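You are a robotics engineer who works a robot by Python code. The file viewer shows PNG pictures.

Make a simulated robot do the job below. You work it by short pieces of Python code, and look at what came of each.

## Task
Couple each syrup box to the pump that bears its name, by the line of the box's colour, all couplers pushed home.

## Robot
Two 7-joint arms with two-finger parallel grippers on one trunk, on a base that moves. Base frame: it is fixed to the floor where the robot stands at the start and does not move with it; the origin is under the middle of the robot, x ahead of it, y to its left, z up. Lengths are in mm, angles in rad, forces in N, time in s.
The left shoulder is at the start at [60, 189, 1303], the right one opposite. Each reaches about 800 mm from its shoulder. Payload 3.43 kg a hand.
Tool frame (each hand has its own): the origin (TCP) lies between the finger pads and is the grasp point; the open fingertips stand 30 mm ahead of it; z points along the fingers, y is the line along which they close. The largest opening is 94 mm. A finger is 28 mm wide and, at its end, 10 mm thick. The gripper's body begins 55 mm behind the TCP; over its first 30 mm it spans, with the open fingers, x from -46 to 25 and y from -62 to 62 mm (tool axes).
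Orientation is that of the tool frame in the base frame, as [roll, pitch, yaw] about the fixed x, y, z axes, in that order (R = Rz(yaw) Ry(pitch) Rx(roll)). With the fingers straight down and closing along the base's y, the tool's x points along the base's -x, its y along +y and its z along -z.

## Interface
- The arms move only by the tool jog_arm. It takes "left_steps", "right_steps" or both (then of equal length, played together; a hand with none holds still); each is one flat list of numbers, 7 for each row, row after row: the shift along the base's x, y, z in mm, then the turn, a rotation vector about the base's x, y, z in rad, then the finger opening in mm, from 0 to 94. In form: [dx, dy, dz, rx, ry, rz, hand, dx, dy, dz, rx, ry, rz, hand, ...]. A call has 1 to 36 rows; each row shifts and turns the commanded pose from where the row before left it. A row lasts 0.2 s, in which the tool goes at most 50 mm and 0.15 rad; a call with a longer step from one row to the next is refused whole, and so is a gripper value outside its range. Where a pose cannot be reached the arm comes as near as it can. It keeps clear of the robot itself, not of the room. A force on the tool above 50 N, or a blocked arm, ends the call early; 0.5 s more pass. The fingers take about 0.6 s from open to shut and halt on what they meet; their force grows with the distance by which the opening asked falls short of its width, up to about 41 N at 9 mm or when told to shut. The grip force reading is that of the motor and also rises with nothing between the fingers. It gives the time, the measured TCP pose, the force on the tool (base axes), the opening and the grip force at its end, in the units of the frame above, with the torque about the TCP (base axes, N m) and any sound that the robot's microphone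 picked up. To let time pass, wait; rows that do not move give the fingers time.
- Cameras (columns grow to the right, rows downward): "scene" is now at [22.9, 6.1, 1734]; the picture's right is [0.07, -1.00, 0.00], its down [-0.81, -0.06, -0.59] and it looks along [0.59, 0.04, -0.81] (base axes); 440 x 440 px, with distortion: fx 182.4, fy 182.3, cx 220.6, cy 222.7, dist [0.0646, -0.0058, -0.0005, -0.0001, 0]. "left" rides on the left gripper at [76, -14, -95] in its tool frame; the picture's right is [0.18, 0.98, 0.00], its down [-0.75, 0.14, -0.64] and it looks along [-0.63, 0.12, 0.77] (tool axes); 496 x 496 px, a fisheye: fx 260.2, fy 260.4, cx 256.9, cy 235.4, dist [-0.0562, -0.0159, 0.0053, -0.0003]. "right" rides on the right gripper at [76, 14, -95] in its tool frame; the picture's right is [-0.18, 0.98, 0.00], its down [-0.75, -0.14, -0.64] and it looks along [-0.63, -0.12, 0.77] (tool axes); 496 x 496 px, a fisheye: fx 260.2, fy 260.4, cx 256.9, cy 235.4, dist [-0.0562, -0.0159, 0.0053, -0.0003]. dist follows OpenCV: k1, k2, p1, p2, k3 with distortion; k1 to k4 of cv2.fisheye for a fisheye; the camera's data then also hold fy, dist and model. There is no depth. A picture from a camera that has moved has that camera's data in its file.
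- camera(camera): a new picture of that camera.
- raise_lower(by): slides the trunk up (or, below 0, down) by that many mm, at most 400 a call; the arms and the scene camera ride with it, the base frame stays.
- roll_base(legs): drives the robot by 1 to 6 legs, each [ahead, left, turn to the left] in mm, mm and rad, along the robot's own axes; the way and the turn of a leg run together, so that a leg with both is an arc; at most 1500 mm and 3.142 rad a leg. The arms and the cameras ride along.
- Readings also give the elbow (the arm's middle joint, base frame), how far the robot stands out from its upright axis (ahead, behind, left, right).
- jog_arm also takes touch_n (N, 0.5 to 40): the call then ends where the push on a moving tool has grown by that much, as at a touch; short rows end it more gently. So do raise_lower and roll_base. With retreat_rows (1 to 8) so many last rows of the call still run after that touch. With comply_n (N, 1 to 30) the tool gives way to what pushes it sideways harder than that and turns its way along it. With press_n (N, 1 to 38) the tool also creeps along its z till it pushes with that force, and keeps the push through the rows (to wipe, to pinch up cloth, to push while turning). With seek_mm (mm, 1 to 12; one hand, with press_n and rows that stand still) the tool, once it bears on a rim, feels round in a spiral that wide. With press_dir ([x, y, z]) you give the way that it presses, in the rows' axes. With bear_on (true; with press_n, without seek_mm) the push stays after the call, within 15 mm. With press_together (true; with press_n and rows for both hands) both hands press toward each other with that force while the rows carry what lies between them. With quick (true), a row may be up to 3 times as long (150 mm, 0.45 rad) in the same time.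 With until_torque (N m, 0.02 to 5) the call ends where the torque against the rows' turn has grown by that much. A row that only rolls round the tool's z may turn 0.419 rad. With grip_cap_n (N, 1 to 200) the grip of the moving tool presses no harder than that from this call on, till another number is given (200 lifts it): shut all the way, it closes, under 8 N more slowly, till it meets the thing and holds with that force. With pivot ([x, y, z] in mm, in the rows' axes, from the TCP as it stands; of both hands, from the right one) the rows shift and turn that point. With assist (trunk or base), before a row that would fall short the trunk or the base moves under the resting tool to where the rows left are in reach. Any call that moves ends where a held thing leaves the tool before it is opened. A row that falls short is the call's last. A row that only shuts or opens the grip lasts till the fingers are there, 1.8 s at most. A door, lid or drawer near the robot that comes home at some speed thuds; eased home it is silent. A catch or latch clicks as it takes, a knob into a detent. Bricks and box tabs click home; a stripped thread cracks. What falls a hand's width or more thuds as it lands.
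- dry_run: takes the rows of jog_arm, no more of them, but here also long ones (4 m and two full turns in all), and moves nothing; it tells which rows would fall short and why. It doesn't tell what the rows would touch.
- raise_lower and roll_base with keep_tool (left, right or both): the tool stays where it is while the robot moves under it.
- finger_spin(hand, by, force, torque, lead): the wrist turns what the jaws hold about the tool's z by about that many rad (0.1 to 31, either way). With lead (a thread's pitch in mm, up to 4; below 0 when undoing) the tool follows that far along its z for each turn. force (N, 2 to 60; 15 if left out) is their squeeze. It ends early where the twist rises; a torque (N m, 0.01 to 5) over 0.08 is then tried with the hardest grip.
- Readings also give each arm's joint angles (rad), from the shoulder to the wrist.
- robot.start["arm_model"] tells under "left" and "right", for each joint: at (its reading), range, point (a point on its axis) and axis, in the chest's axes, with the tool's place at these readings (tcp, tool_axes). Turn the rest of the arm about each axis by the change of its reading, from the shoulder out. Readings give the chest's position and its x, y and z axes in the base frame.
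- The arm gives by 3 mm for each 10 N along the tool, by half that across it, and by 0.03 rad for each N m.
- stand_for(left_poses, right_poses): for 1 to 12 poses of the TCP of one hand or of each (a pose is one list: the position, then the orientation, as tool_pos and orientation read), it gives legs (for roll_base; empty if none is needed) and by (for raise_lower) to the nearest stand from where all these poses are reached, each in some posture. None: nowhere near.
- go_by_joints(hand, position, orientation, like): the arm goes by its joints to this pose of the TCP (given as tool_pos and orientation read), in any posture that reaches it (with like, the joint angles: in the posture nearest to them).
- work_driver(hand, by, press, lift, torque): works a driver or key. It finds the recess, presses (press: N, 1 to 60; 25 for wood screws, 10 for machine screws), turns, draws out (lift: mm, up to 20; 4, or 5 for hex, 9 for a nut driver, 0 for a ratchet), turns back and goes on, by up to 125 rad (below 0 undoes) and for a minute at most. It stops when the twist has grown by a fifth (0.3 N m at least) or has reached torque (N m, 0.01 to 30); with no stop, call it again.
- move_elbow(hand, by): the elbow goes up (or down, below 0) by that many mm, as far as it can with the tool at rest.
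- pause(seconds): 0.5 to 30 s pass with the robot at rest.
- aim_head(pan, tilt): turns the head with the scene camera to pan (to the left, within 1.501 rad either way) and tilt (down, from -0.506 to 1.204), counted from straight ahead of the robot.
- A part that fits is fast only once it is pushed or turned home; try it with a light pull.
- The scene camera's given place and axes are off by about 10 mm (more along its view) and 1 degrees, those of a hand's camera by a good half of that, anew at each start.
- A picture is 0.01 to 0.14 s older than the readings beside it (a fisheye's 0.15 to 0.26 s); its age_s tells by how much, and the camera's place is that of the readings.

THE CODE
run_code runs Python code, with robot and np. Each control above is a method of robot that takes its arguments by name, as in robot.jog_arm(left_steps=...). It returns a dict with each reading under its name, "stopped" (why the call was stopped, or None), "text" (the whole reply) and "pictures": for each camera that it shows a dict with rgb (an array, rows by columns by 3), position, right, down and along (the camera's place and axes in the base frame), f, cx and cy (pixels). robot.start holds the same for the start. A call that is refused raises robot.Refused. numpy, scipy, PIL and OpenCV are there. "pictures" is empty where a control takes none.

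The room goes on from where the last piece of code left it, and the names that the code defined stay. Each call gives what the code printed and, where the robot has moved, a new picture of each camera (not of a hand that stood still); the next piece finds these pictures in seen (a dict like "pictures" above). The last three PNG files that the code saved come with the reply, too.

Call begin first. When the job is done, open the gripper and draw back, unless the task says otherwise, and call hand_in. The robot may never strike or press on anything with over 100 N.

Request:
begin()

```text
The code runs in /workdir/runs/start0.
time: 0.0
left_tool_pos: [355.2, 211.0, 1247.4]
left_orientation: [-3.141, 0.001, 3.141]
left_ft_force: [0.0, 0.3, 0.1]
left_torque: [-0.02, -0.01, 0.02]
left_opening: 94.0
left_grip_force: 0.1
left_joint angles: [0.077, 0.098, 0.058, 2.168, 0.0, 0.819, -0.077]
left_elbow: [137.9, 194.1, 1614.7]
right_tool_pos: [281.4, -56.1, 1258.8]
right_orientation: [-3.141, 0.0, -3.14]
right_ft_force: [-0.2, 0.1, 0.8]
right_torque: [0.0, -0.02, 0.01]
right_opening: 94.0
right_grip_force: 0.0
right_joint angles: [-0.541, 0.009, -0.024, 2.327, 0.0, 0.831, 0.541]
right_elbow: [88.8, -171.7, 1621.8]
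trunk travel left (down, up): [-875.0, 115.0]
robot x, y, heading: [-1.2, -1.8, -0.001]
stands out: [401.0, 230.0, 274.0, 278.0]
chest position: [0.6, 1.5, 1303.6]
chest axes: [[1.0, 0.0, -0.0007], [0.0, 1.0, -0.0003], [0.0007, 0.0003, 1.0]]
head pan, tilt: [0.068, 0.944]
at 0 s; pictures: scene, right, left
```

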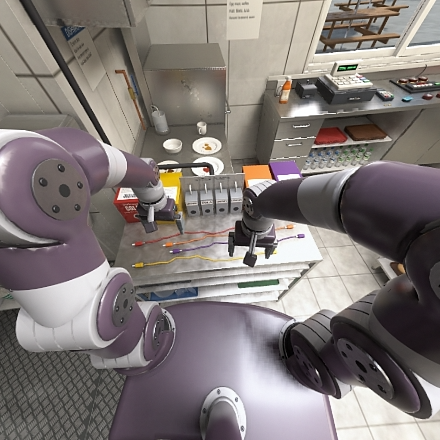

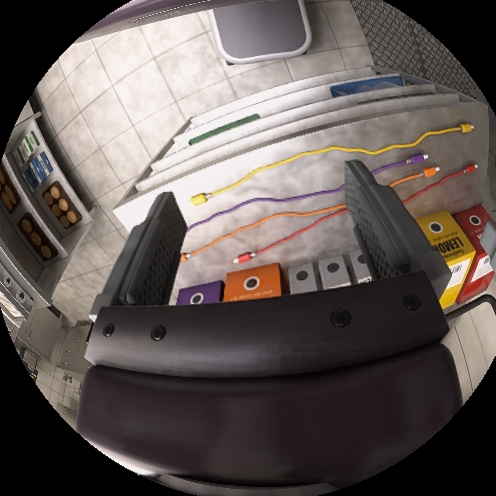

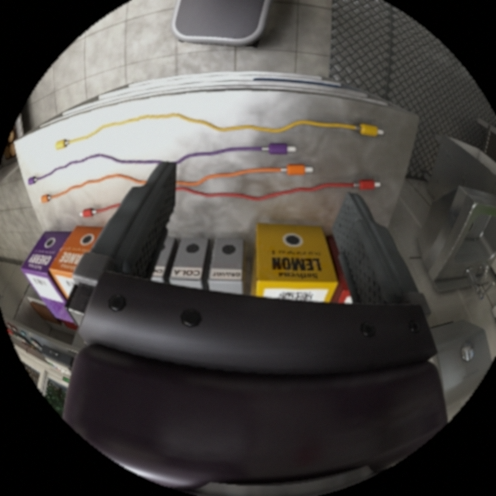

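```python
import cv2, json
from PIL import Image
s=robot.start
print(s.keys())
for k,v in s['pictures'].items():
    print(k,{a:(b if a!='rgb' else b.shape) for a,b in v.items()})
print(s['arm_model'])
def save(name,rgb,crop=None,sc=2):
    im=rgb
    if crop: im=rgb[crop[1]:crop[3],crop[0]:crop[2]]
    im=cv2.resize(im,None,fx=sc,fy=sc,interpolation=cv2.INTER_CUBIC)
    Image.fromarray(im).save(name)
save('a.png',s['pictures']['scene']['rgb'],(100,140,340,320),5)
save('b.png',s['pictures']['left']['rgb'],None,2.4)
save('c.png',s['pictures']['right']['rgb'],None,2.4)
```

```text
dict_keys(['stopped', 'text', 'time', 'left_tool_pos', 'left_orientation', 'left_ft_force', 'left_torque', 'left_opening', 'left_grip_force', 'left_joint angles', 'left_elbow', 'right_tool_pos', 'right_orientation', 'right_ft_force', 'right_torque', 'right_opening', 'right_grip_force', 'right_joint angles', 'right_elbow', 'trunk travel left (down, up)', 'robot x, y, heading', 'stands out', 'chest position', 'chest axes', 'head pan, tilt', 'pictures', 'arm_model'])
scene {'position': array([  22.9,    6.1, 1734. ]), 'right': array([ 6.810e-02, -9.977e-01,  3.000e-04]), 'down': array([-0.8081, -0.0553, -0.5865]), 'along': array([ 0.5852,  0.0397, -0.81  ]), 'f': 182.4, 'cx': 220.6, 'cy': 222.7, 'fy': 182.3, 'dist': array([ 0.0646, -0.0058, -0.0005, -0.0001,  0.    ]), 'model': 'radial', 'age_s': 0.033, 'rgb': (440, 440, 3)}
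right {'position': array([ 205.5,  -41.9, 1353.5]), 'right': array([0.1839, 0.9829, 0.001 ]), 'down': array([ 0.7534, -0.1416,  0.6421]), 'along': array([ 0.6312, -0.1173, -0.7667]), 'f': 260.2, 'cx': 256.9, 'cy': 235.4, 'fy': 260.4, 'dist': array([-0.0562, -0.0159,  0.0053, -0.0003]), 'model': 'fisheye', 'age_s': 0.189, 'rgb': (496, 496, 3)}
left {'position': array([ 279.5,  197.8, 1342.6]), 'right': array([-1.852e-01,  9.827e-01, -2.000e-04]), 'down': array([0.7545, 0.1423, 0.6407]), 'along': array([ 0.6297,  0.1185, -0.7678]), 'f': 260.2, 'cx': 256.9, 'cy': 235.4, 'fy': 260.4, 'dist': array([-0.0562, -0.0159,  0.0053, -0.0003]), 'model': 'fisheye', 'age_s': 0.183, 'rgb': (496, 496, 3)}
{'left': {'at': [0.07732, 0.09721, 0.05777, 2.16787, -0.00017, 0.81856, -0.07732], 'range': [[-2.25147, 2.25147], [-0.31416, 2.70526], [-0.45379, 1.65806], [0.03491, 2.56563], [-2.86234, 2.86234], [-2.00713, 0.95993], [-3.00197, 3.00197]], 'point': [[59.2, 188.4, -99.5], [59.1, 188.4, 0.5], [74.4, 189.5, 158.5], [132.9, 194.0, 310.1], [219.5, 200.7, 276.3], [353.5, 211.2, 150.7], [353.6, 211.2, 80.7]], 'axis': [[-0.0007, -0.0003, 1.0], [-0.0772, 0.997, 0.0003], [-0.0772, 0.997, 0.0003], [-0.0772, 0.997, 0.0003], [-0.7284, -0.0566, 0.6828], [-0.0772, 0.997, 0.0003], [-0.0006, -0.0004, 1.0]], 'slides': [False, False, False, False, False, False, False], 'tcp': [353.7, 211.2, -54.3], 'tool_axes': [[-1.0, 0.0, -0.0006], [0.0, 1.0, 0.0004], [0.0006, 0.0004, -1.0]]}, 'right': {'at': [-0.54123, 0.00855, -0.02461, 2.32635, -0.00017, 0.8313, 0.5414], 'range': [[-2.25147, 2.25147], [-0.31416, 2.70526], [-0.45379, 1.65806], [0.03491, 2.56563], [-2.86234, 2.86234], [-2.00713, 0.95993], [-3.00197, 3.00197]], 'point': [[59.2, -189.2, -99.6], [59.1, -189.3, 0.4], [60.2, -188.6, 159.1], [87.6, -172.1, 318.5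], [162.5, -127.1, 285.8], [279.0, -57.1, 162.0], [279.1, -57.1, 92.0]], 'axis': [[0.0007, 0.0003, -1.0], [-0.5152, 0.8571, -0.0001], [-0.5152, 0.8571, -0.0001], [-0.5152, 0.8571, -0.0001], [0.6336, 0.3809, -0.6734], [-0.5153, 0.857, -0.0001], [0.0007, 0.0003, -1.0]], 'slides': [False, False, False, False, False, False, False], 'tcp': [279.2, -57.0, -43.0], 'tool_axes': [[-1.0, 0.0, -0.0007], [0.0, 1.0, 0.0003], [0.0007, 0.0003, -1.0]]}}
at 0 s; pictures: a.png, b.png, c.png
```

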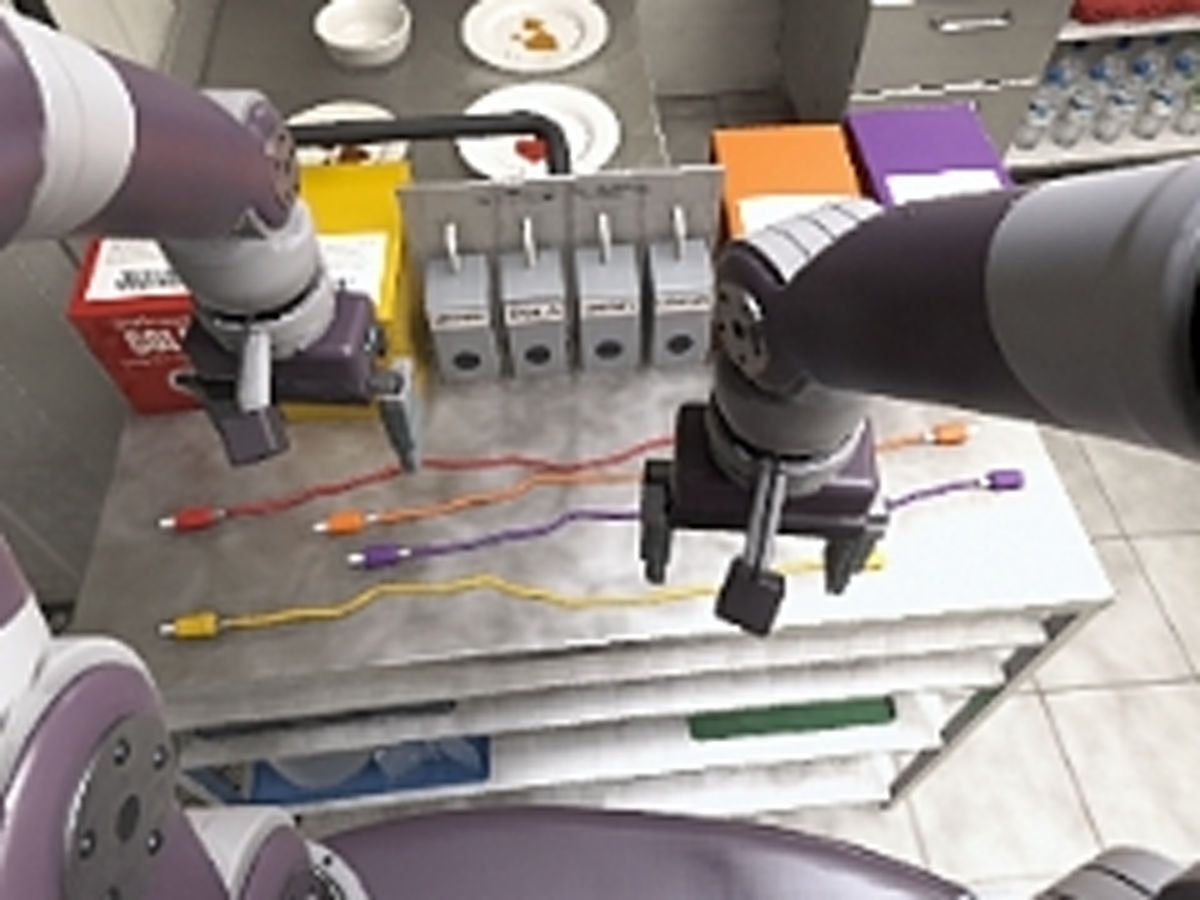

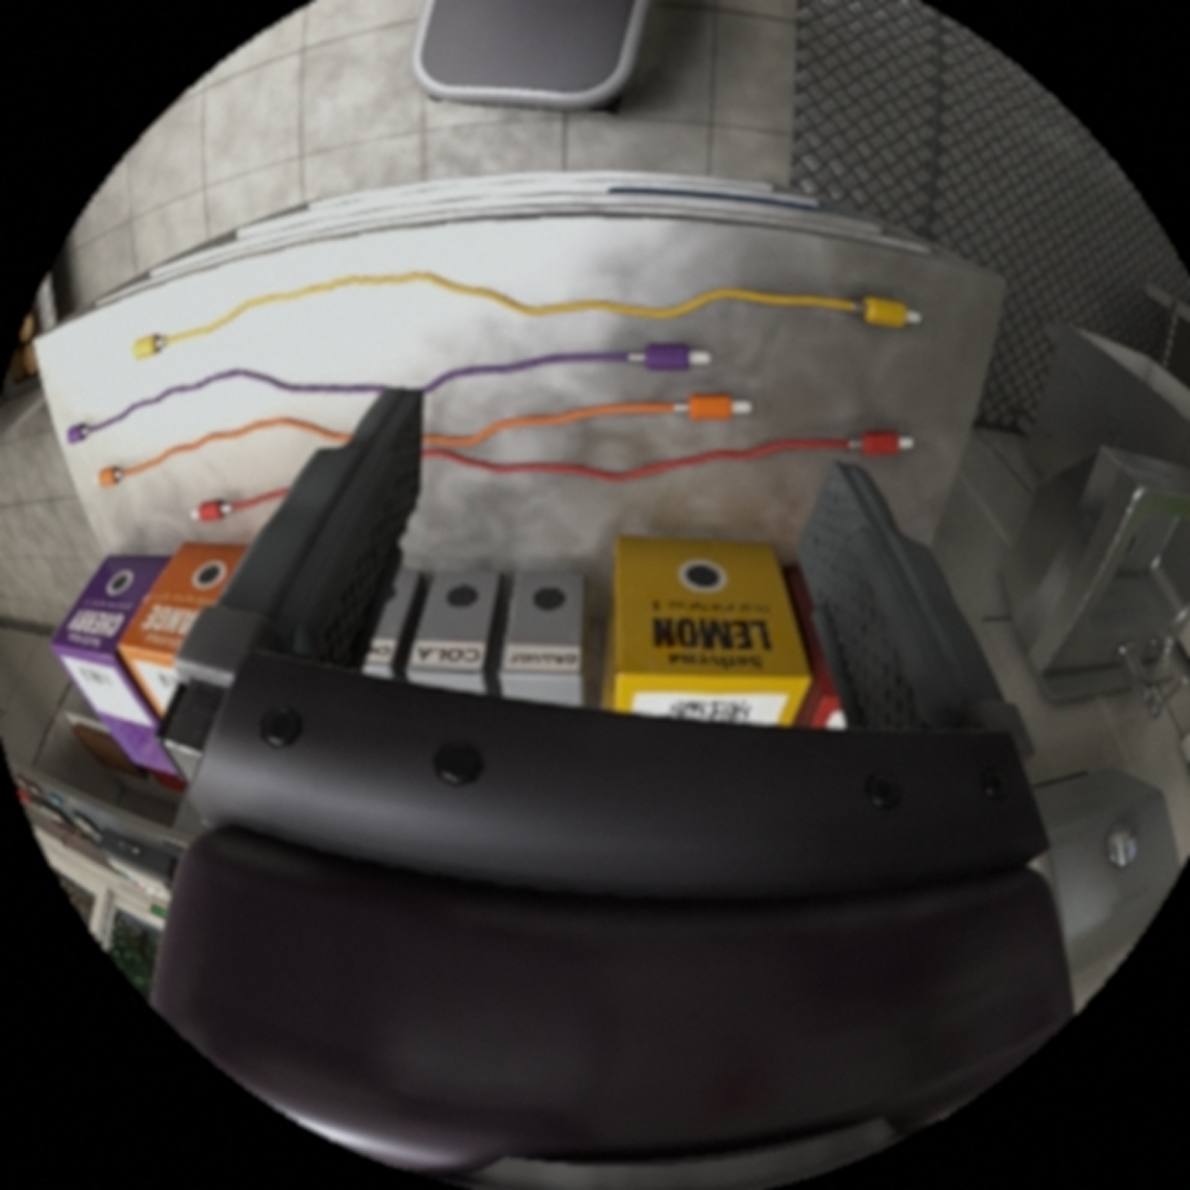

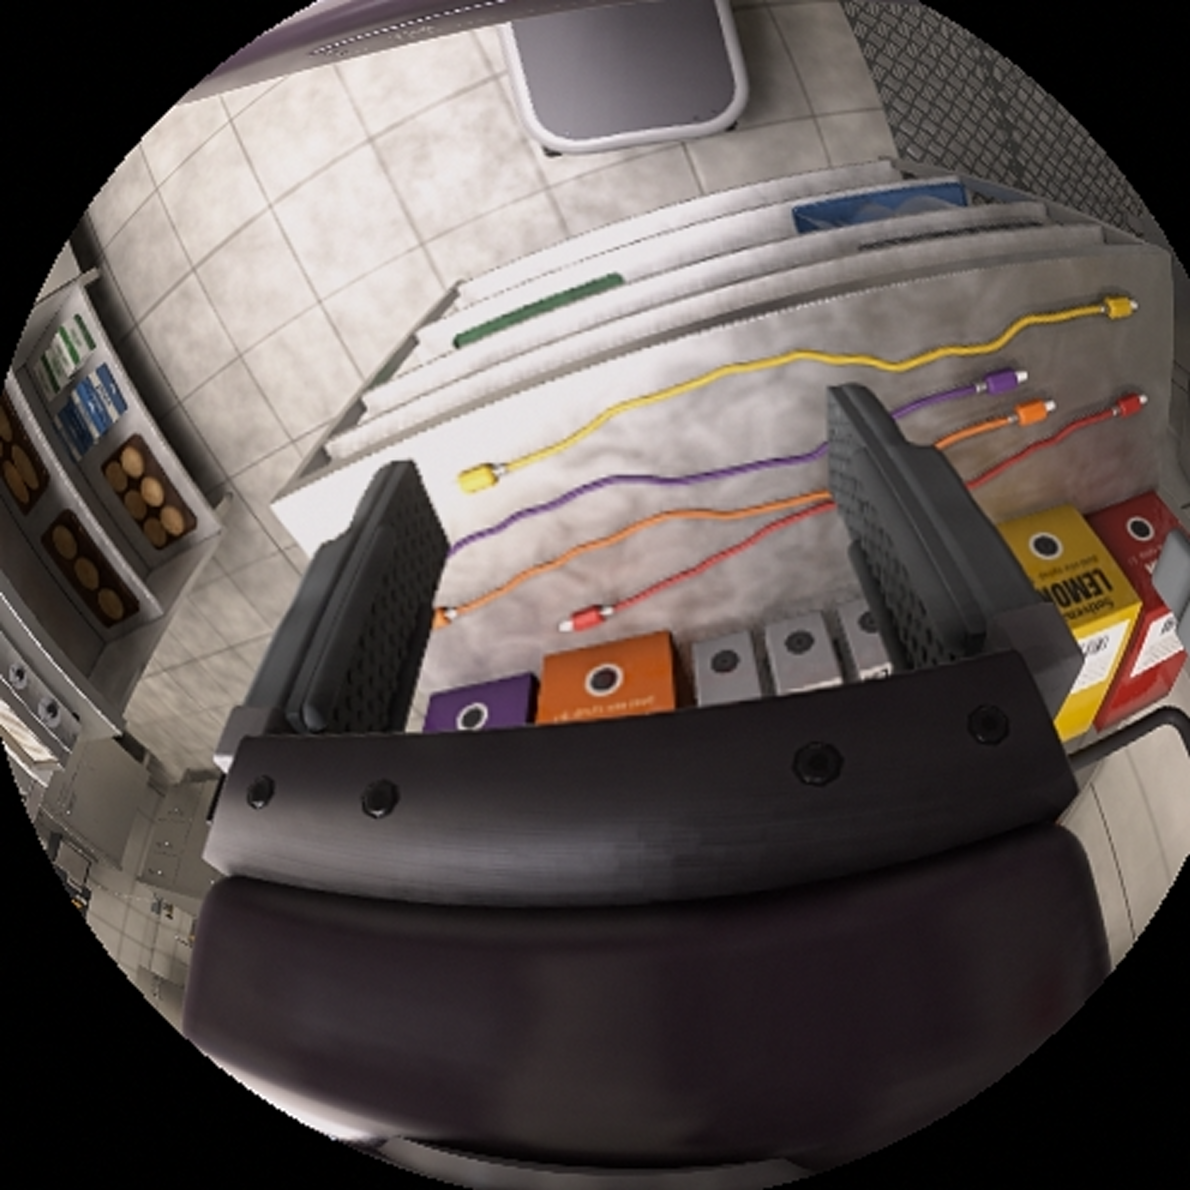

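```python
from scipy.spatial.transform import Rotation as Rot
np.set_printoptions(precision=2,suppress=True,linewidth=160)
def camR(p): return np.stack([p['right'],p['down'],p['along']],1)
def Kof(p): return np.array([[p['f'],0,p['cx']],[0,p['fy'],p['cy']],[0,0,1.]])
def proj(p,X):
    X=np.asarray(X,float); sh=X.shape[:-1]
    c=(X.reshape(-1,3)-p['position'])@camR(p)
    d=p['dist']
    if p['model']=='fisheye':
        r=np.hypot(c[:,0],c[:,1])+1e-12; th=np.arctan2(r,c[:,2])
        td=th*(1+d[0]*th**2+d[1]*th**4+d[2]*th**6+d[3]*th**8)
        u=p['f']*td*c[:,0]/r+p['cx']; v=p['fy']*td*c[:,1]/r+p['cy']
        bad=th>1.45
    else:
        x=c[:,0]/c[:,2];y=c[:,1]/c[:,2];r2=x*x+y*y
        k=1+d[0]*r2+d[1]*r2**2+d[4]*r2**3
        u=p['f']*(x*k+2*d[2]*x*y+d[3]*(r2+2*x*x))+p['cx']; v=p['fy']*(y*k+d[2]*(r2+2*y*y)+2*d[3]*x*y)+p['cy']
        bad=(c[:,2]<=0)|(r2>5)
    u=np.where(bad,-1000,u);v=np.where(bad,-1000,v)
    return np.stack([u,v],-1).reshape(sh+(2,))
def ray(p,uv):
    d=p['dist']
    if p['model']=='fisheye':
        x=(uv[0]-p['cx'])/p['f'];y=(uv[1]-p['cy'])/p['fy'];td=np.hypot(x,y)+1e-12;th=td
        for i in range(30):
            th=td/(1+d[0]*th**2+d[1]*th**4+d[2]*th**6+d[3]*th**8)
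        c=np.array([np.sin(th)*x/td,np.sin(th)*y/td,np.cos(th)])
    else:
        xy=cv2.undistortPoints(np.array([[uv]],float),Kof(p),d)[0,0]; c=np.array([xy[0],xy[1],1.])
    w=camR(p)@c
    return w/np.linalg.norm(w)
def tri(obs):
    A=np.zeros((3,3));b=np.zeros(3)
    for p,uv in obs:
        r=ray(p,uv);M=np.eye(3)-np.outer(r,r);A+=M;b+=M@p['position']
    X=np.linalg.solve(A,b)
    return X,[round(float(np.linalg.norm(proj(p,X)-uv)),1) for p,uv in obs]
def hit(p,uv,ax,val):
    r=ray(p,uv);t=(val-p['position'][ax])/r[ax];return p['position']+t*r
P0=s['pictures']
L=lambda u,v:(P0['left'],np.array([u,v])/2.4-0.3)
Rr=lambda u,v:(P0['right'],np.array([u,v])/2.4-0.3)
S=lambda u,v:(P0['scene'],np.array([u/5+100-.4,v/5+140-.4]))
for n,o in dict(yL=[L(885,312),Rr(1119,307),S(195,626)],pL=[L(667,357),Rr(1002,381),S(380,556)],oL=[L(710,407),Rr(1032,411),S(345,523)],rL=[L(881,443),Rr(1130,404),S(195,518)],
 yR=[L(146,348),Rr(477,479)],rR=[L(210,511),Rr(586,619)],pR=[L(76,434),S(1005,480)],oR=[L(108,476),S(950,433)],
 lemon=[L(702,576),Rr(1046,545)],orange=[L(209,574),Rr(604,679)],cherry=[L(119,582),Rr(473,719)],p1=[L(549,598),S(467,360)],p2=[L(462,596),S(538,354),Rr(870,622)],p3=[Rr(799,642),S(609,349)],p4=[Rr(724,661),S(680,344)],
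 corner=[L(36,340),Rr(272,503),S(1112,597)]).items():
    print(n,*tri(o))
```

```text
yL [347.4  416.64 910.41] [2.2, 1.5, 0.3]
pL [428.72 261.87 910.33] [1.9, 1.9, 0.7]
oL [461.26 303.33 912.51] [1.7, 2.1, 0.6]
rL [454.34 450.75 918.39] [1.8, 2.1, 0.5]
yR [ 459.93 -212.6   903.49] [0.9, 0.9]
rR [ 639.52 -154.93  906.86] [1.0, 0.9]
pR [ 574.4  -386.87  889.65] [0.7, 0.4]
oR [ 631.24 -338.25  889.76] [1.1, 0.5]
lemon [592.64 328.99 953.27] [1.6, 1.3]
orange [ 687.72 -145.51  947.91] [0.9, 0.9]
cherry [ 726.4  -302.93  954.1 ] [0.7, 0.7]
p1 [675.52 208.51 922.3 ] [0.6, 0.2]
p2 [671.32 129.38 940.  ] [0.3, 1.0, 2.1]
p3 [686.06  51.99 938.27] [2.7, 1.2]
p4 [712.   -27.55 924.76] [2.8, 1.2]
corner [ 452.69 -467.88  871.54] [0.8, 2.9, 1.2]
at 0 s; pictures: none, as the robot has not moved
```

```python
ST=dict(s)
def upd(r):
    global ST
    for k,v in r.items():
        if k!='pictures': ST[k]=v
    return r
def pose(h): return np.array(ST[h+'_tool_pos'],float),Rot.from_euler('xyz',ST[h+'_orientation']).as_matrix()
RD=np.diag([-1.,1,-1])
def ori(yaw,tilt,roll=0):
    # yaw deg: heading of the forward side; tilt deg: fingers lean forward
    return Rot.from_euler('z',yaw,degrees=True).as_matrix()@Rot.from_euler('x',roll,degrees=True).as_matrix()@Rot.from_euler('y',-tilt,degrees=True).as_matrix()@RD
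OP={'left':94.,'right':94.}
def rows_to(p0,R0,p1,R1,op,step=35,rstep=0.12,n=None):
    d=np.asarray(p1,float)-p0; rv=Rot.from_matrix(R1@R0.T).as_rotvec()
    if n is None: n=max(1,int(np.ceil(np.linalg.norm(d)/step)),int(np.ceil(np.linalg.norm(rv)/rstep)))
    return [list(d/n)+list(rv/n)+[op] for i in range(n)]
def flat(rows): return [float(x) for r in rows for x in r]
def brief(h,r=None):
    p,R=pose(h)
    z=R[:,2];y=R[:,1]
    yaw=np.degrees(np.arctan2(-y[0],y[1])); tilt=np.degrees(np.arctan2(-R[2,0],-R[2,2]))
    print(h,'t',ST['time'],'p',p,'yaw %.1f tilt %.1f'%(yaw,tilt),'F',ST[h+'_ft_force'],'op',ST[h+'_opening'],'g',ST[h+'_grip_force'],'stop',ST['stopped'],[ (k,v) for k,v in (r or {}).items() if 'sound' in k or 'heard' in k])
def jog(h,rows,**kw):
    r=None
    for i in range(0,len(rows),36):
        r=upd(robot.jog_arm(**{h+'_steps':flat(rows[i:i+36])},**kw))
        if r['stopped']: break
    OP[h]=rows[-1][6]
    brief(h,r)
    return r
def path(h,wps,op=None,step=35,rstep=0.12):
    p,R=pose(h);rows=[]
    op=OP[h] if op is None else op
    for p1,R1 in wps:
        if R1 is None: R1=R
        if p1 is None: p1=p
        rows+=rows_to(p,R,p1,R1,op,step,rstep);p,R=np.asarray(p1,float),R1
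    return rows
def goto(h,p1,R1=None,op=None,step=35,rstep=0.12,**kw):
    return jog(h,path(h,[(p1,R1)],op,step,rstep),**kw)
def dry(h,wps):
    r=robot.dry_run(**{h+'_steps':flat(path(h,wps,step=100,rstep=0.3))});print(r['text'][:700]);return r
def cam(c):
    r=robot.camera(camera=c);upd(r);return r['pictures'][c]
def ortho(p,z,x0=250,x1=850,y0=-520,y1=600,res=1.0,grid=50):
    xs=np.arange(x1,x0,-res);ys=np.arange(y1,y0,-res)
    X=np.stack(np.broadcast_arrays(xs[:,None],ys[None,:],z+0.0*xs[:,None]),-1)
    uv=proj(p,X).astype(np.float32)
    im=cv2.remap(p['rgb'],uv[...,0],uv[...,1],cv2.INTER_CUBIC)
    if grid:
        ov=im.copy()
        for x in range(int(np.ceil(x0/grid))*grid,int(x1),grid):
            v=int(round((x1-x)/res));cv2.line(ov,(0,v),(im.shape[1],v),(0,255,255),1);cv2.putText(im,str(x),(2,v-2),0,0.4,(0,90,255),1)
        for y in range(int(np.ceil(y0/grid))*grid,int(y1),grid):
            u=int(round((y1-y)/res));cv2.line(ov,(u,0),(u,im.shape[0]),(0,255,255),1);cv2.putText(im,str(y),(u+2,12),0,0.4,(0,90,255),1)
        im=cv2.addWeighted(im,0.8,ov,0.2,0)
    return im
def vcam(p,target,fov=40,W=1000,H=700,up=(0,0,1)):
    a=np.asarray(target,float)-p['position'];a/=np.linalg.norm(a)
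    r=np.cross(a,up);r/=np.linalg.norm(r);d=np.cross(a,r)
    f=W/2/np.tan(np.radians(fov/2))
    uu,vv=np.meshgrid(np.arange(W),np.arange(H))
    X=p['position']+100*(a+((uu-W/2)/f)[...,None]*r+((vv-H/2)/f)[...,None]*d)
    uv=proj(p,X).astype(np.float32)
    im=cv2.remap(p['rgb'],uv[...,0],uv[...,1],cv2.INTER_CUBIC)
    return dict(position=p['position'],right=r,down=d,along=a,f=f,fy=f,cx=W/2,cy=H/2,dist=np.zeros(5),model='radial',rgb=im)
def put(n,im): Image.fromarray(im).save(n)
put('a.png',ortho(P0['left'],908));put('b.png',ortho(P0['right'],908));put('c.png',ortho(P0['scene'],908))
dry('left',[([480,230,1120],ori(10,25))]);dry('right',[([520,-60,1120],ori(10,25))])
```

```text
every row is in reach
every row is in reach
at 0 s; pictures: scene, a.png, b.png, c.png
```

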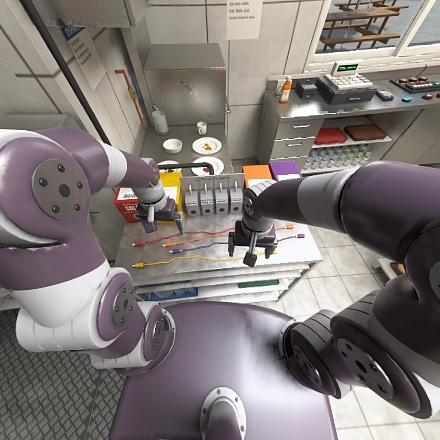

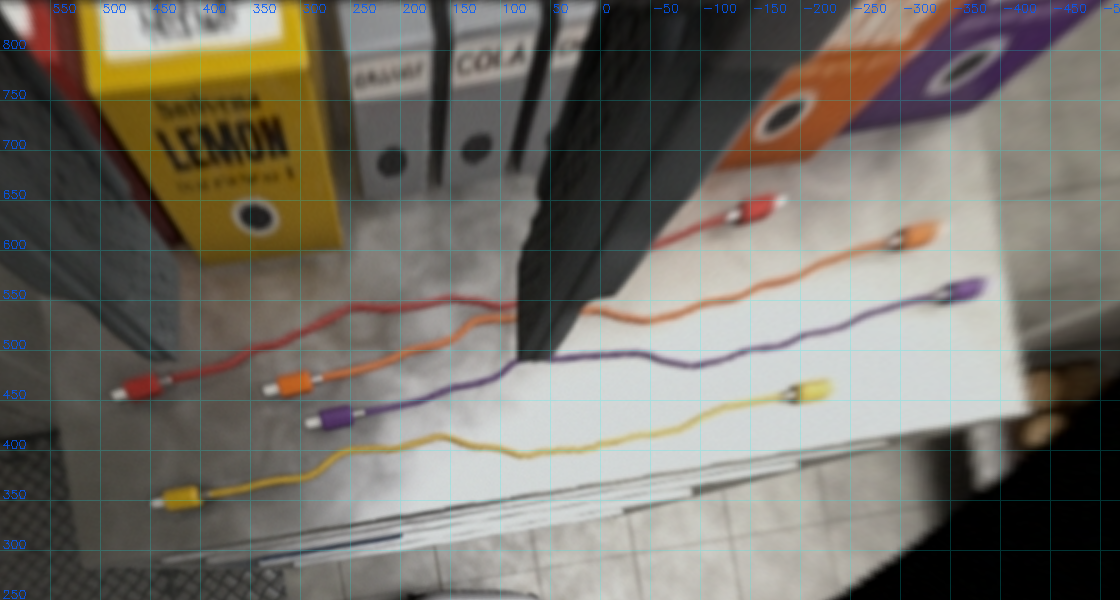

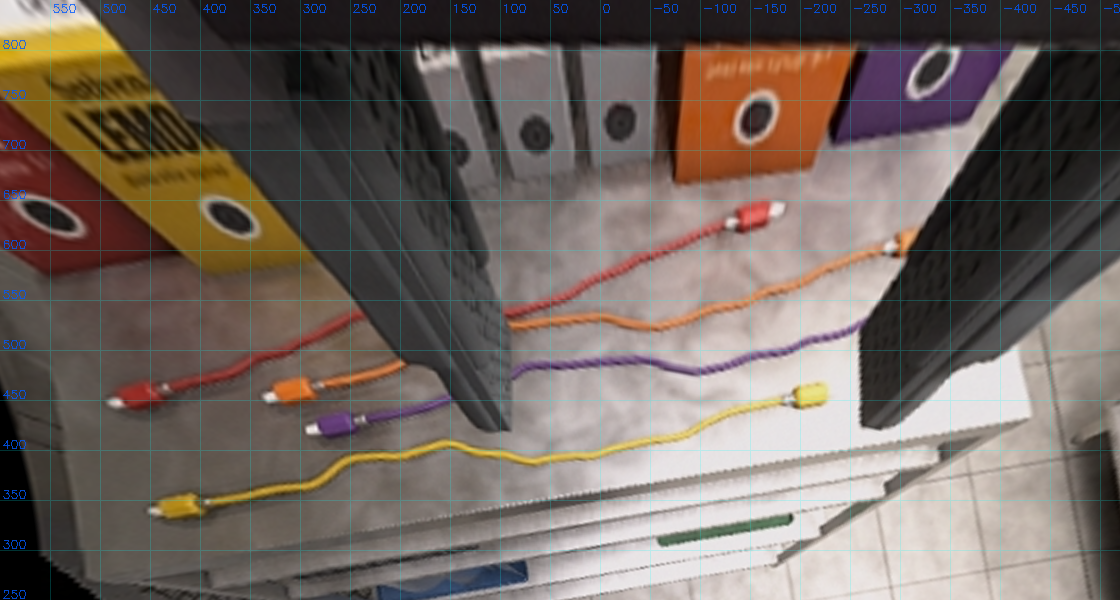

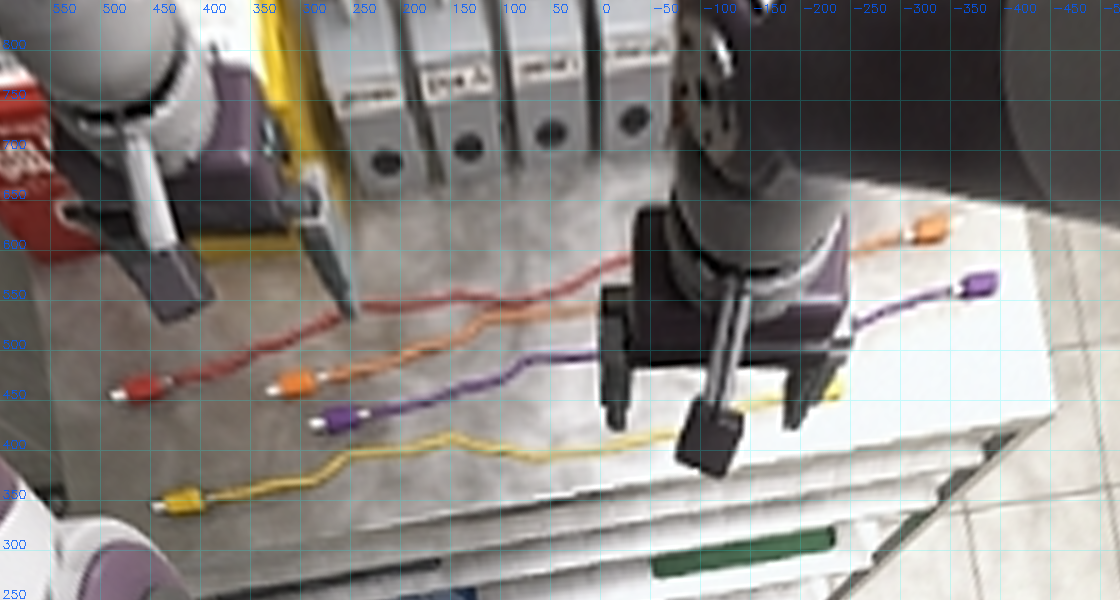

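```python
r=goto('left',[450,330,1080],ori(10,25))
r=goto('right',[520,20,1060],ori(10,25))
print(r['text'])
V={}
V['l1']=cam('left');V['r1']=cam('right')
put('a.png',vcam(V['l1'],[600,380,980],90)['rgb'])
put('b.png',vcam(V['r1'],[690,50,960],90)['rgb'])
```

```text
left t 2.5 p [ 449.4  332.9 1080.3] yaw 9.8 tilt 24.7 F [0.5, 0.5, 0.2] op 94.0 g 0.1 stop None []
right t 5.5 p [ 520.7   21.  1063.6] yaw 10.0 tilt 24.9 F [0.4, -0.9, -0.6] op 94.0 g 0.0 stop None []
time: 5.5
left_tool_pos: [449.2, 334.0, 1080.1]
left_orientation: [-3.139, 0.431, -2.97]
left_ft_force: [0.2, 0.1, 0.4]
left_torque: [0.0, -0.02, -0.06]
left_opening: 94.0
left_grip_force: 0.1
left_joint angles: [0.401, 0.056, 1.127, 1.461, 0.915, 0.122, -1.121]
left_elbow: [214.2, 254.9, 1488.3]
right_tool_pos: [520.7, 21.0, 1063.6]
right_orientation: [3.135, 0.434, -2.969]
right_ft_force: [0.4, -0.9, -0.6]
right_torque: [0.05, 0.02, 0.01]
right_opening: 94.0
right_grip_force: 0.0
right_joint angles: [-0.476, 0.672, 0.429, 1.524, -0.904, 0.154, 1.178]
right_elbow: [285.3, -69.8, 1469.2]
right joints allow a turn about the tool's z of: [2.443, -4.538]
trunk travel left (down, up): [-875.0, 115.0]
robot x, y, heading: [-1.2, -1.8, -0.001]
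stands out: [554.0, 230.0, 396.0, 276.0]
chest position: [2.8, 1.2, 1302.4]
chest axes: [[1.0, 0.0, -0.0019], [0.0, 1.0, -0.001], [0.0019, 0.001, 1.0]]
head pan, tilt: [0.068, 0.944]
at 6 s; pictures: scene, right, left, a.png, b.png
```

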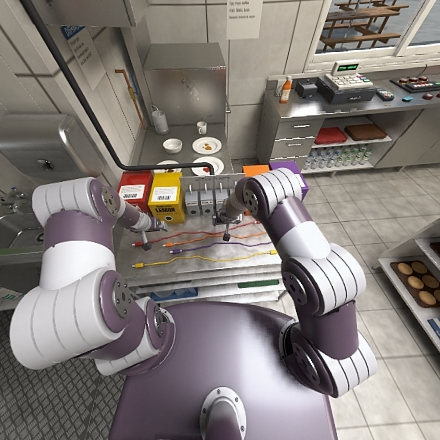

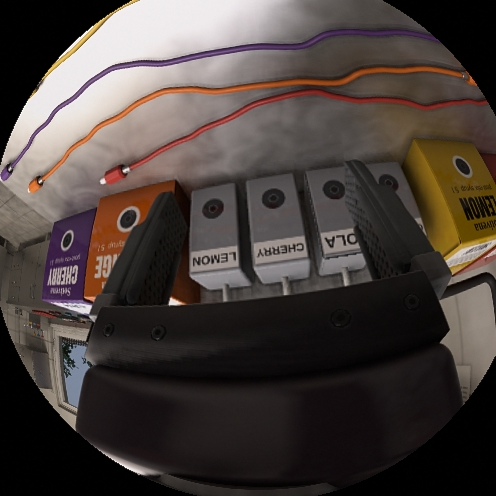

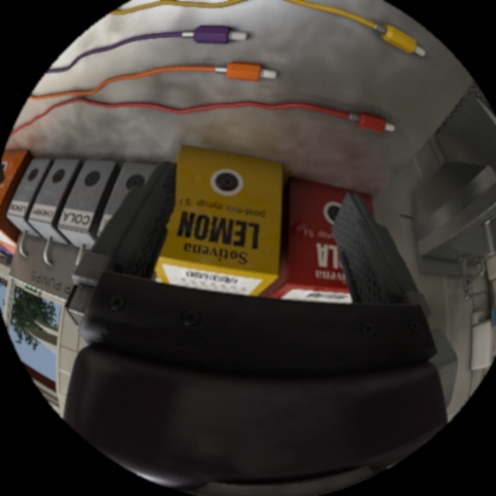

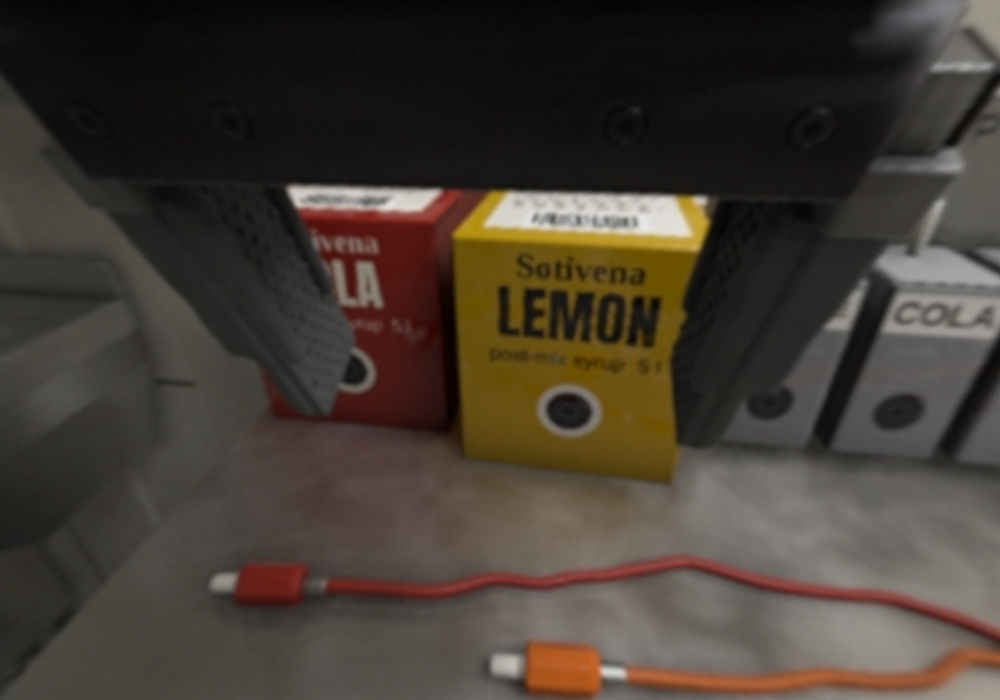

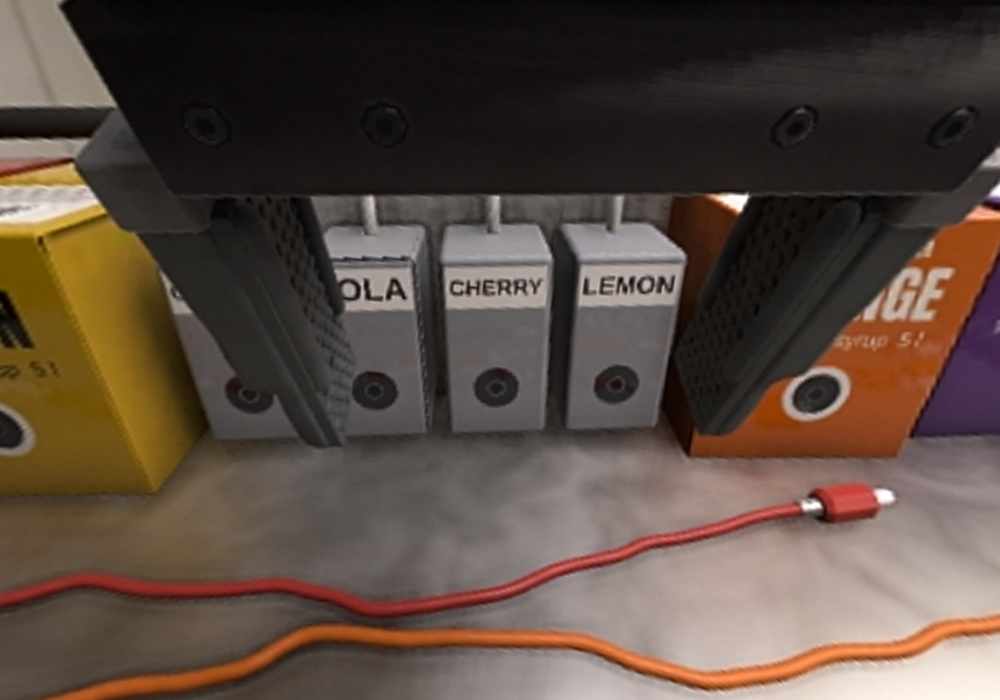

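```python
r=goto('right',[610,0,985],ori(10,25))
V['r2']=cam('right')
put('a.png',vcam(V['r2'],[690,30,935],70)['rgb'])
r=goto('right',[600,-150,1000],ori(5,15))
V['r3']=cam('right')
put('b.png',vcam(V['r3'],[660,-150,925],60)['rgb'])
put('c.png',vcam(V['r3'],[660,-270,925],70)['rgb'])
```

```text
right t 6.9 p [604.7   0.7 985.5] yaw 9.8 tilt 25.1 F [-0.8, 0.4, 0.5] op 94.0 g 0.0 stop None []
right t 8.5 p [ 602.2 -153.3  999.6] yaw 5.2 tilt 14.9 F [-0.3, 0.4, 0.8] op 94.0 g 0.0 stop None []
at 9 s; pictures: scene, right, a.png, b.png, c.png
```

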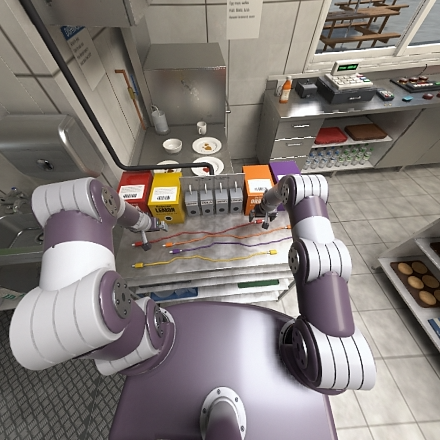

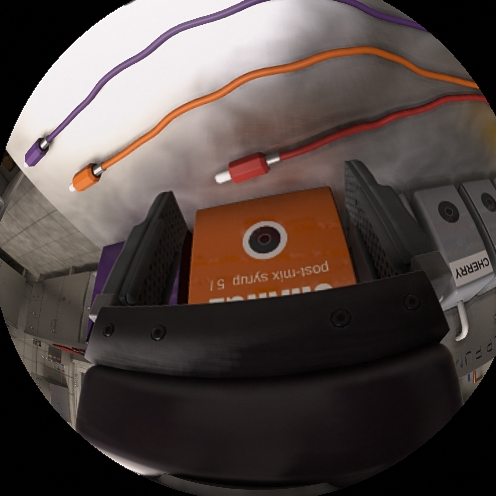

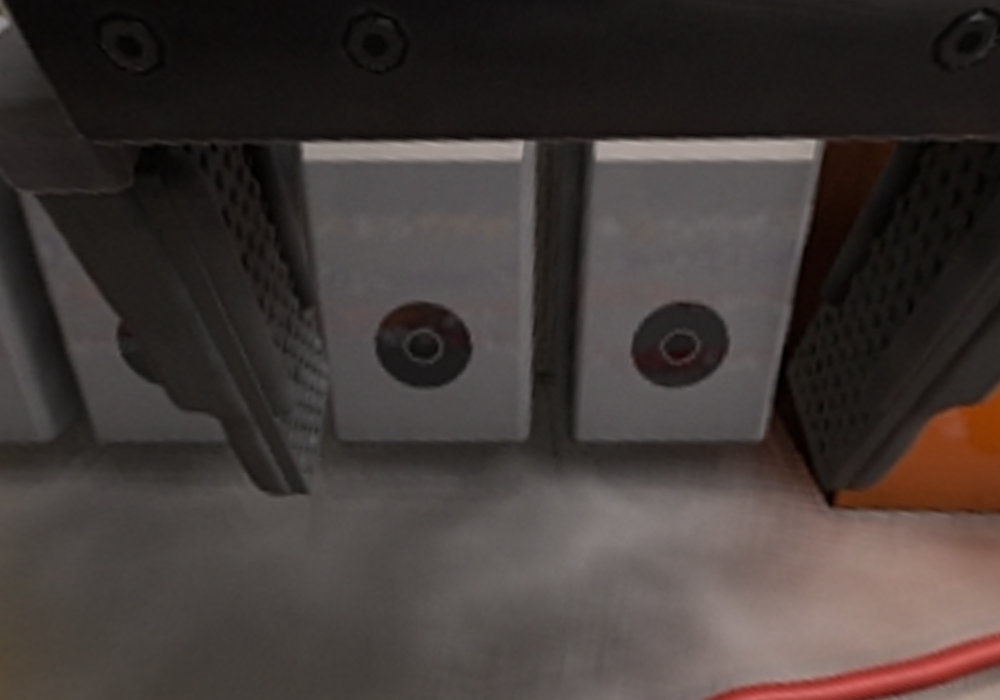

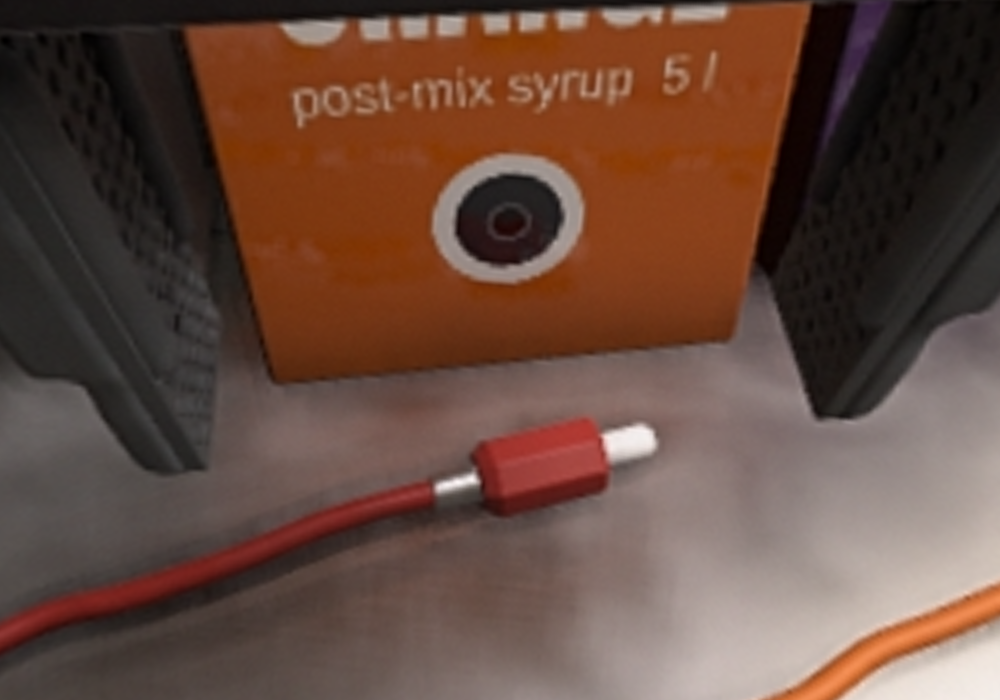

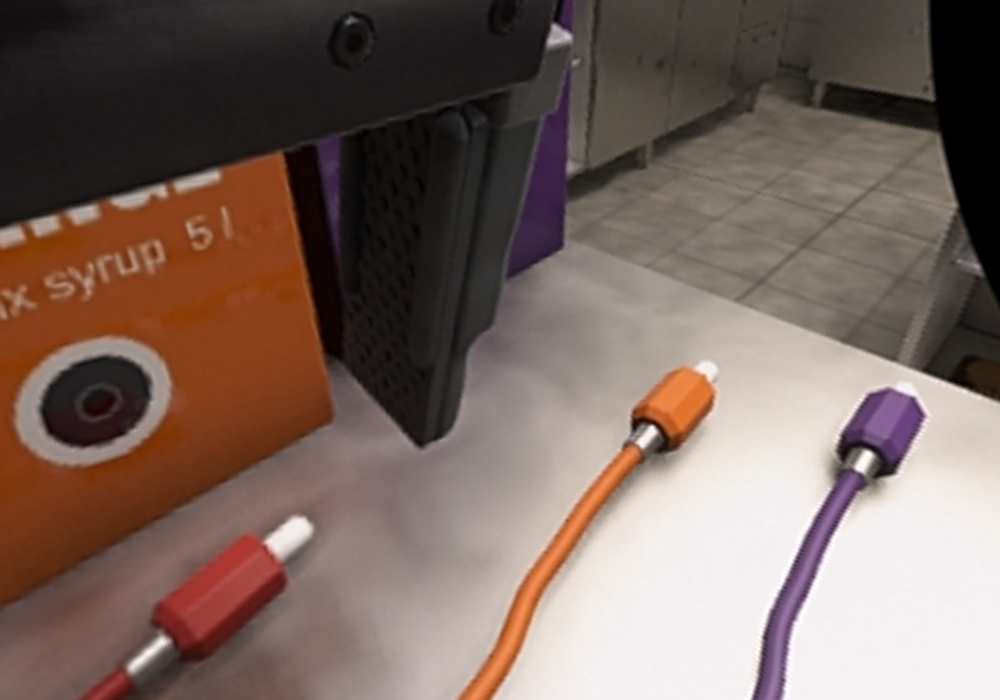

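```python
def hold(h,n=2,op=None,**kw): return jog(h,[[0,0,0,0,0,0,OP[h] if op is None else op]]*n,**kw)
def goto(h,p1,R1=None,op=None,step=35,rstep=0.12,settle=2,**kw):
    rows=path(h,[(p1,R1)],op,step,rstep)
    rows+=[[0,0,0,0,0,0,rows[-1][6]]]*settle
    return jog(h,rows,**kw)
def cam(c,name=None):
    r=robot.camera(camera=c);upd(r);p=r['pictures'][c]
    p['cam']=c
    if c!='scene': p['tp'],p['tR']=pose(c)
    if name: V[name]=p
    return p
for k in V: V[k]['cam']='left' if k[0]=='l' else 'right'
views=[([590,-270,1000],ori(-10,25)),([585,-310,1010],ori(35,25)),([570,-190,1010],ori(35,30)),([590,-80,1000],ori(-20,25)),([600,-40,990],ori(40,25)),([590,70,1000],ori(-15,25)),([580,110,990],ori(15,28))]
for i,(p,R) in enumerate(views):
    print(p);goto('right',p,R);robot.pause(seconds=0.5);cam('right','r%d'%(4+i));print('   ',pose('right')[0])
def sheet(names,n=4,sc=1):
    ims=[V[k]['rgb'][::-1,::-1] for k in names]
    while len(ims)%n: ims.append(np.zeros_like(ims[0]))
    return np.vstack([np.hstack(ims[i:i+n]) for i in range(0,len(ims),n)])
put('a.png',sheet(['r%d'%i for i in range(4,11)]))
```

```text
[590, -270, 1000]
right t 10.7 p [ 589.9 -269.6  999.6] yaw -10.2 tilt 25.2 F [-1.2, 0.3, 0.4] op 94.0 g 0.0 stop None []
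    [ 589.9 -269.6  999.6]
[585, -310, 1010]
right t 13.4 p [ 584.3 -311.3 1009.4] yaw 35.5 tilt 25.0 F [-0.3, -0.9, -0.3] op 94.0 g 0.1 stop None []
    [ 584.3 -311.3 1009.4]
[570, -190, 1010]
right t 15.6 p [ 568.1 -188.  1008.9] yaw 34.6 tilt 30.0 F [-0.4, 0.5, -0.3] op 94.0 g 0.0 stop None []
    [ 568.1 -188.  1008.9]
[590, -80, 1000]
right t 18.8 p [ 591.3  -82.6 1000.6] yaw -19.9 tilt 24.9 F [0.3, -0.4, -0.5] op 94.0 g 0.1 stop None []
    [ 591.3  -82.6 1000.6]
[600, -40, 990]
right t 20.9 p [597.3 -58.7 994.4] yaw 12.0 tilt 25.3 F [-0.5, -0.3, 0.7] op 94.0 g 0.0 stop None []
    [597.3 -58.7 994.4]
[590, 70, 1000]
right t 22.9 p [587.9  71.6 999. ] yaw -14.9 tilt 24.9 F [-0.2, 0.3, 0.1] op 94.0 g 0.0 stop None []
    [587.9  71.6 999. ]
[580, 110, 990]
right t 24.8 p [581.  109.4 990.6] yaw 15.3 tilt 28.0 F [-0.5, 0.2, 0.3] op 94.0 g 0.0 stop None []
    [581.  109.4 990.6]
at 25 s; pictures: scene, right, a.png
```

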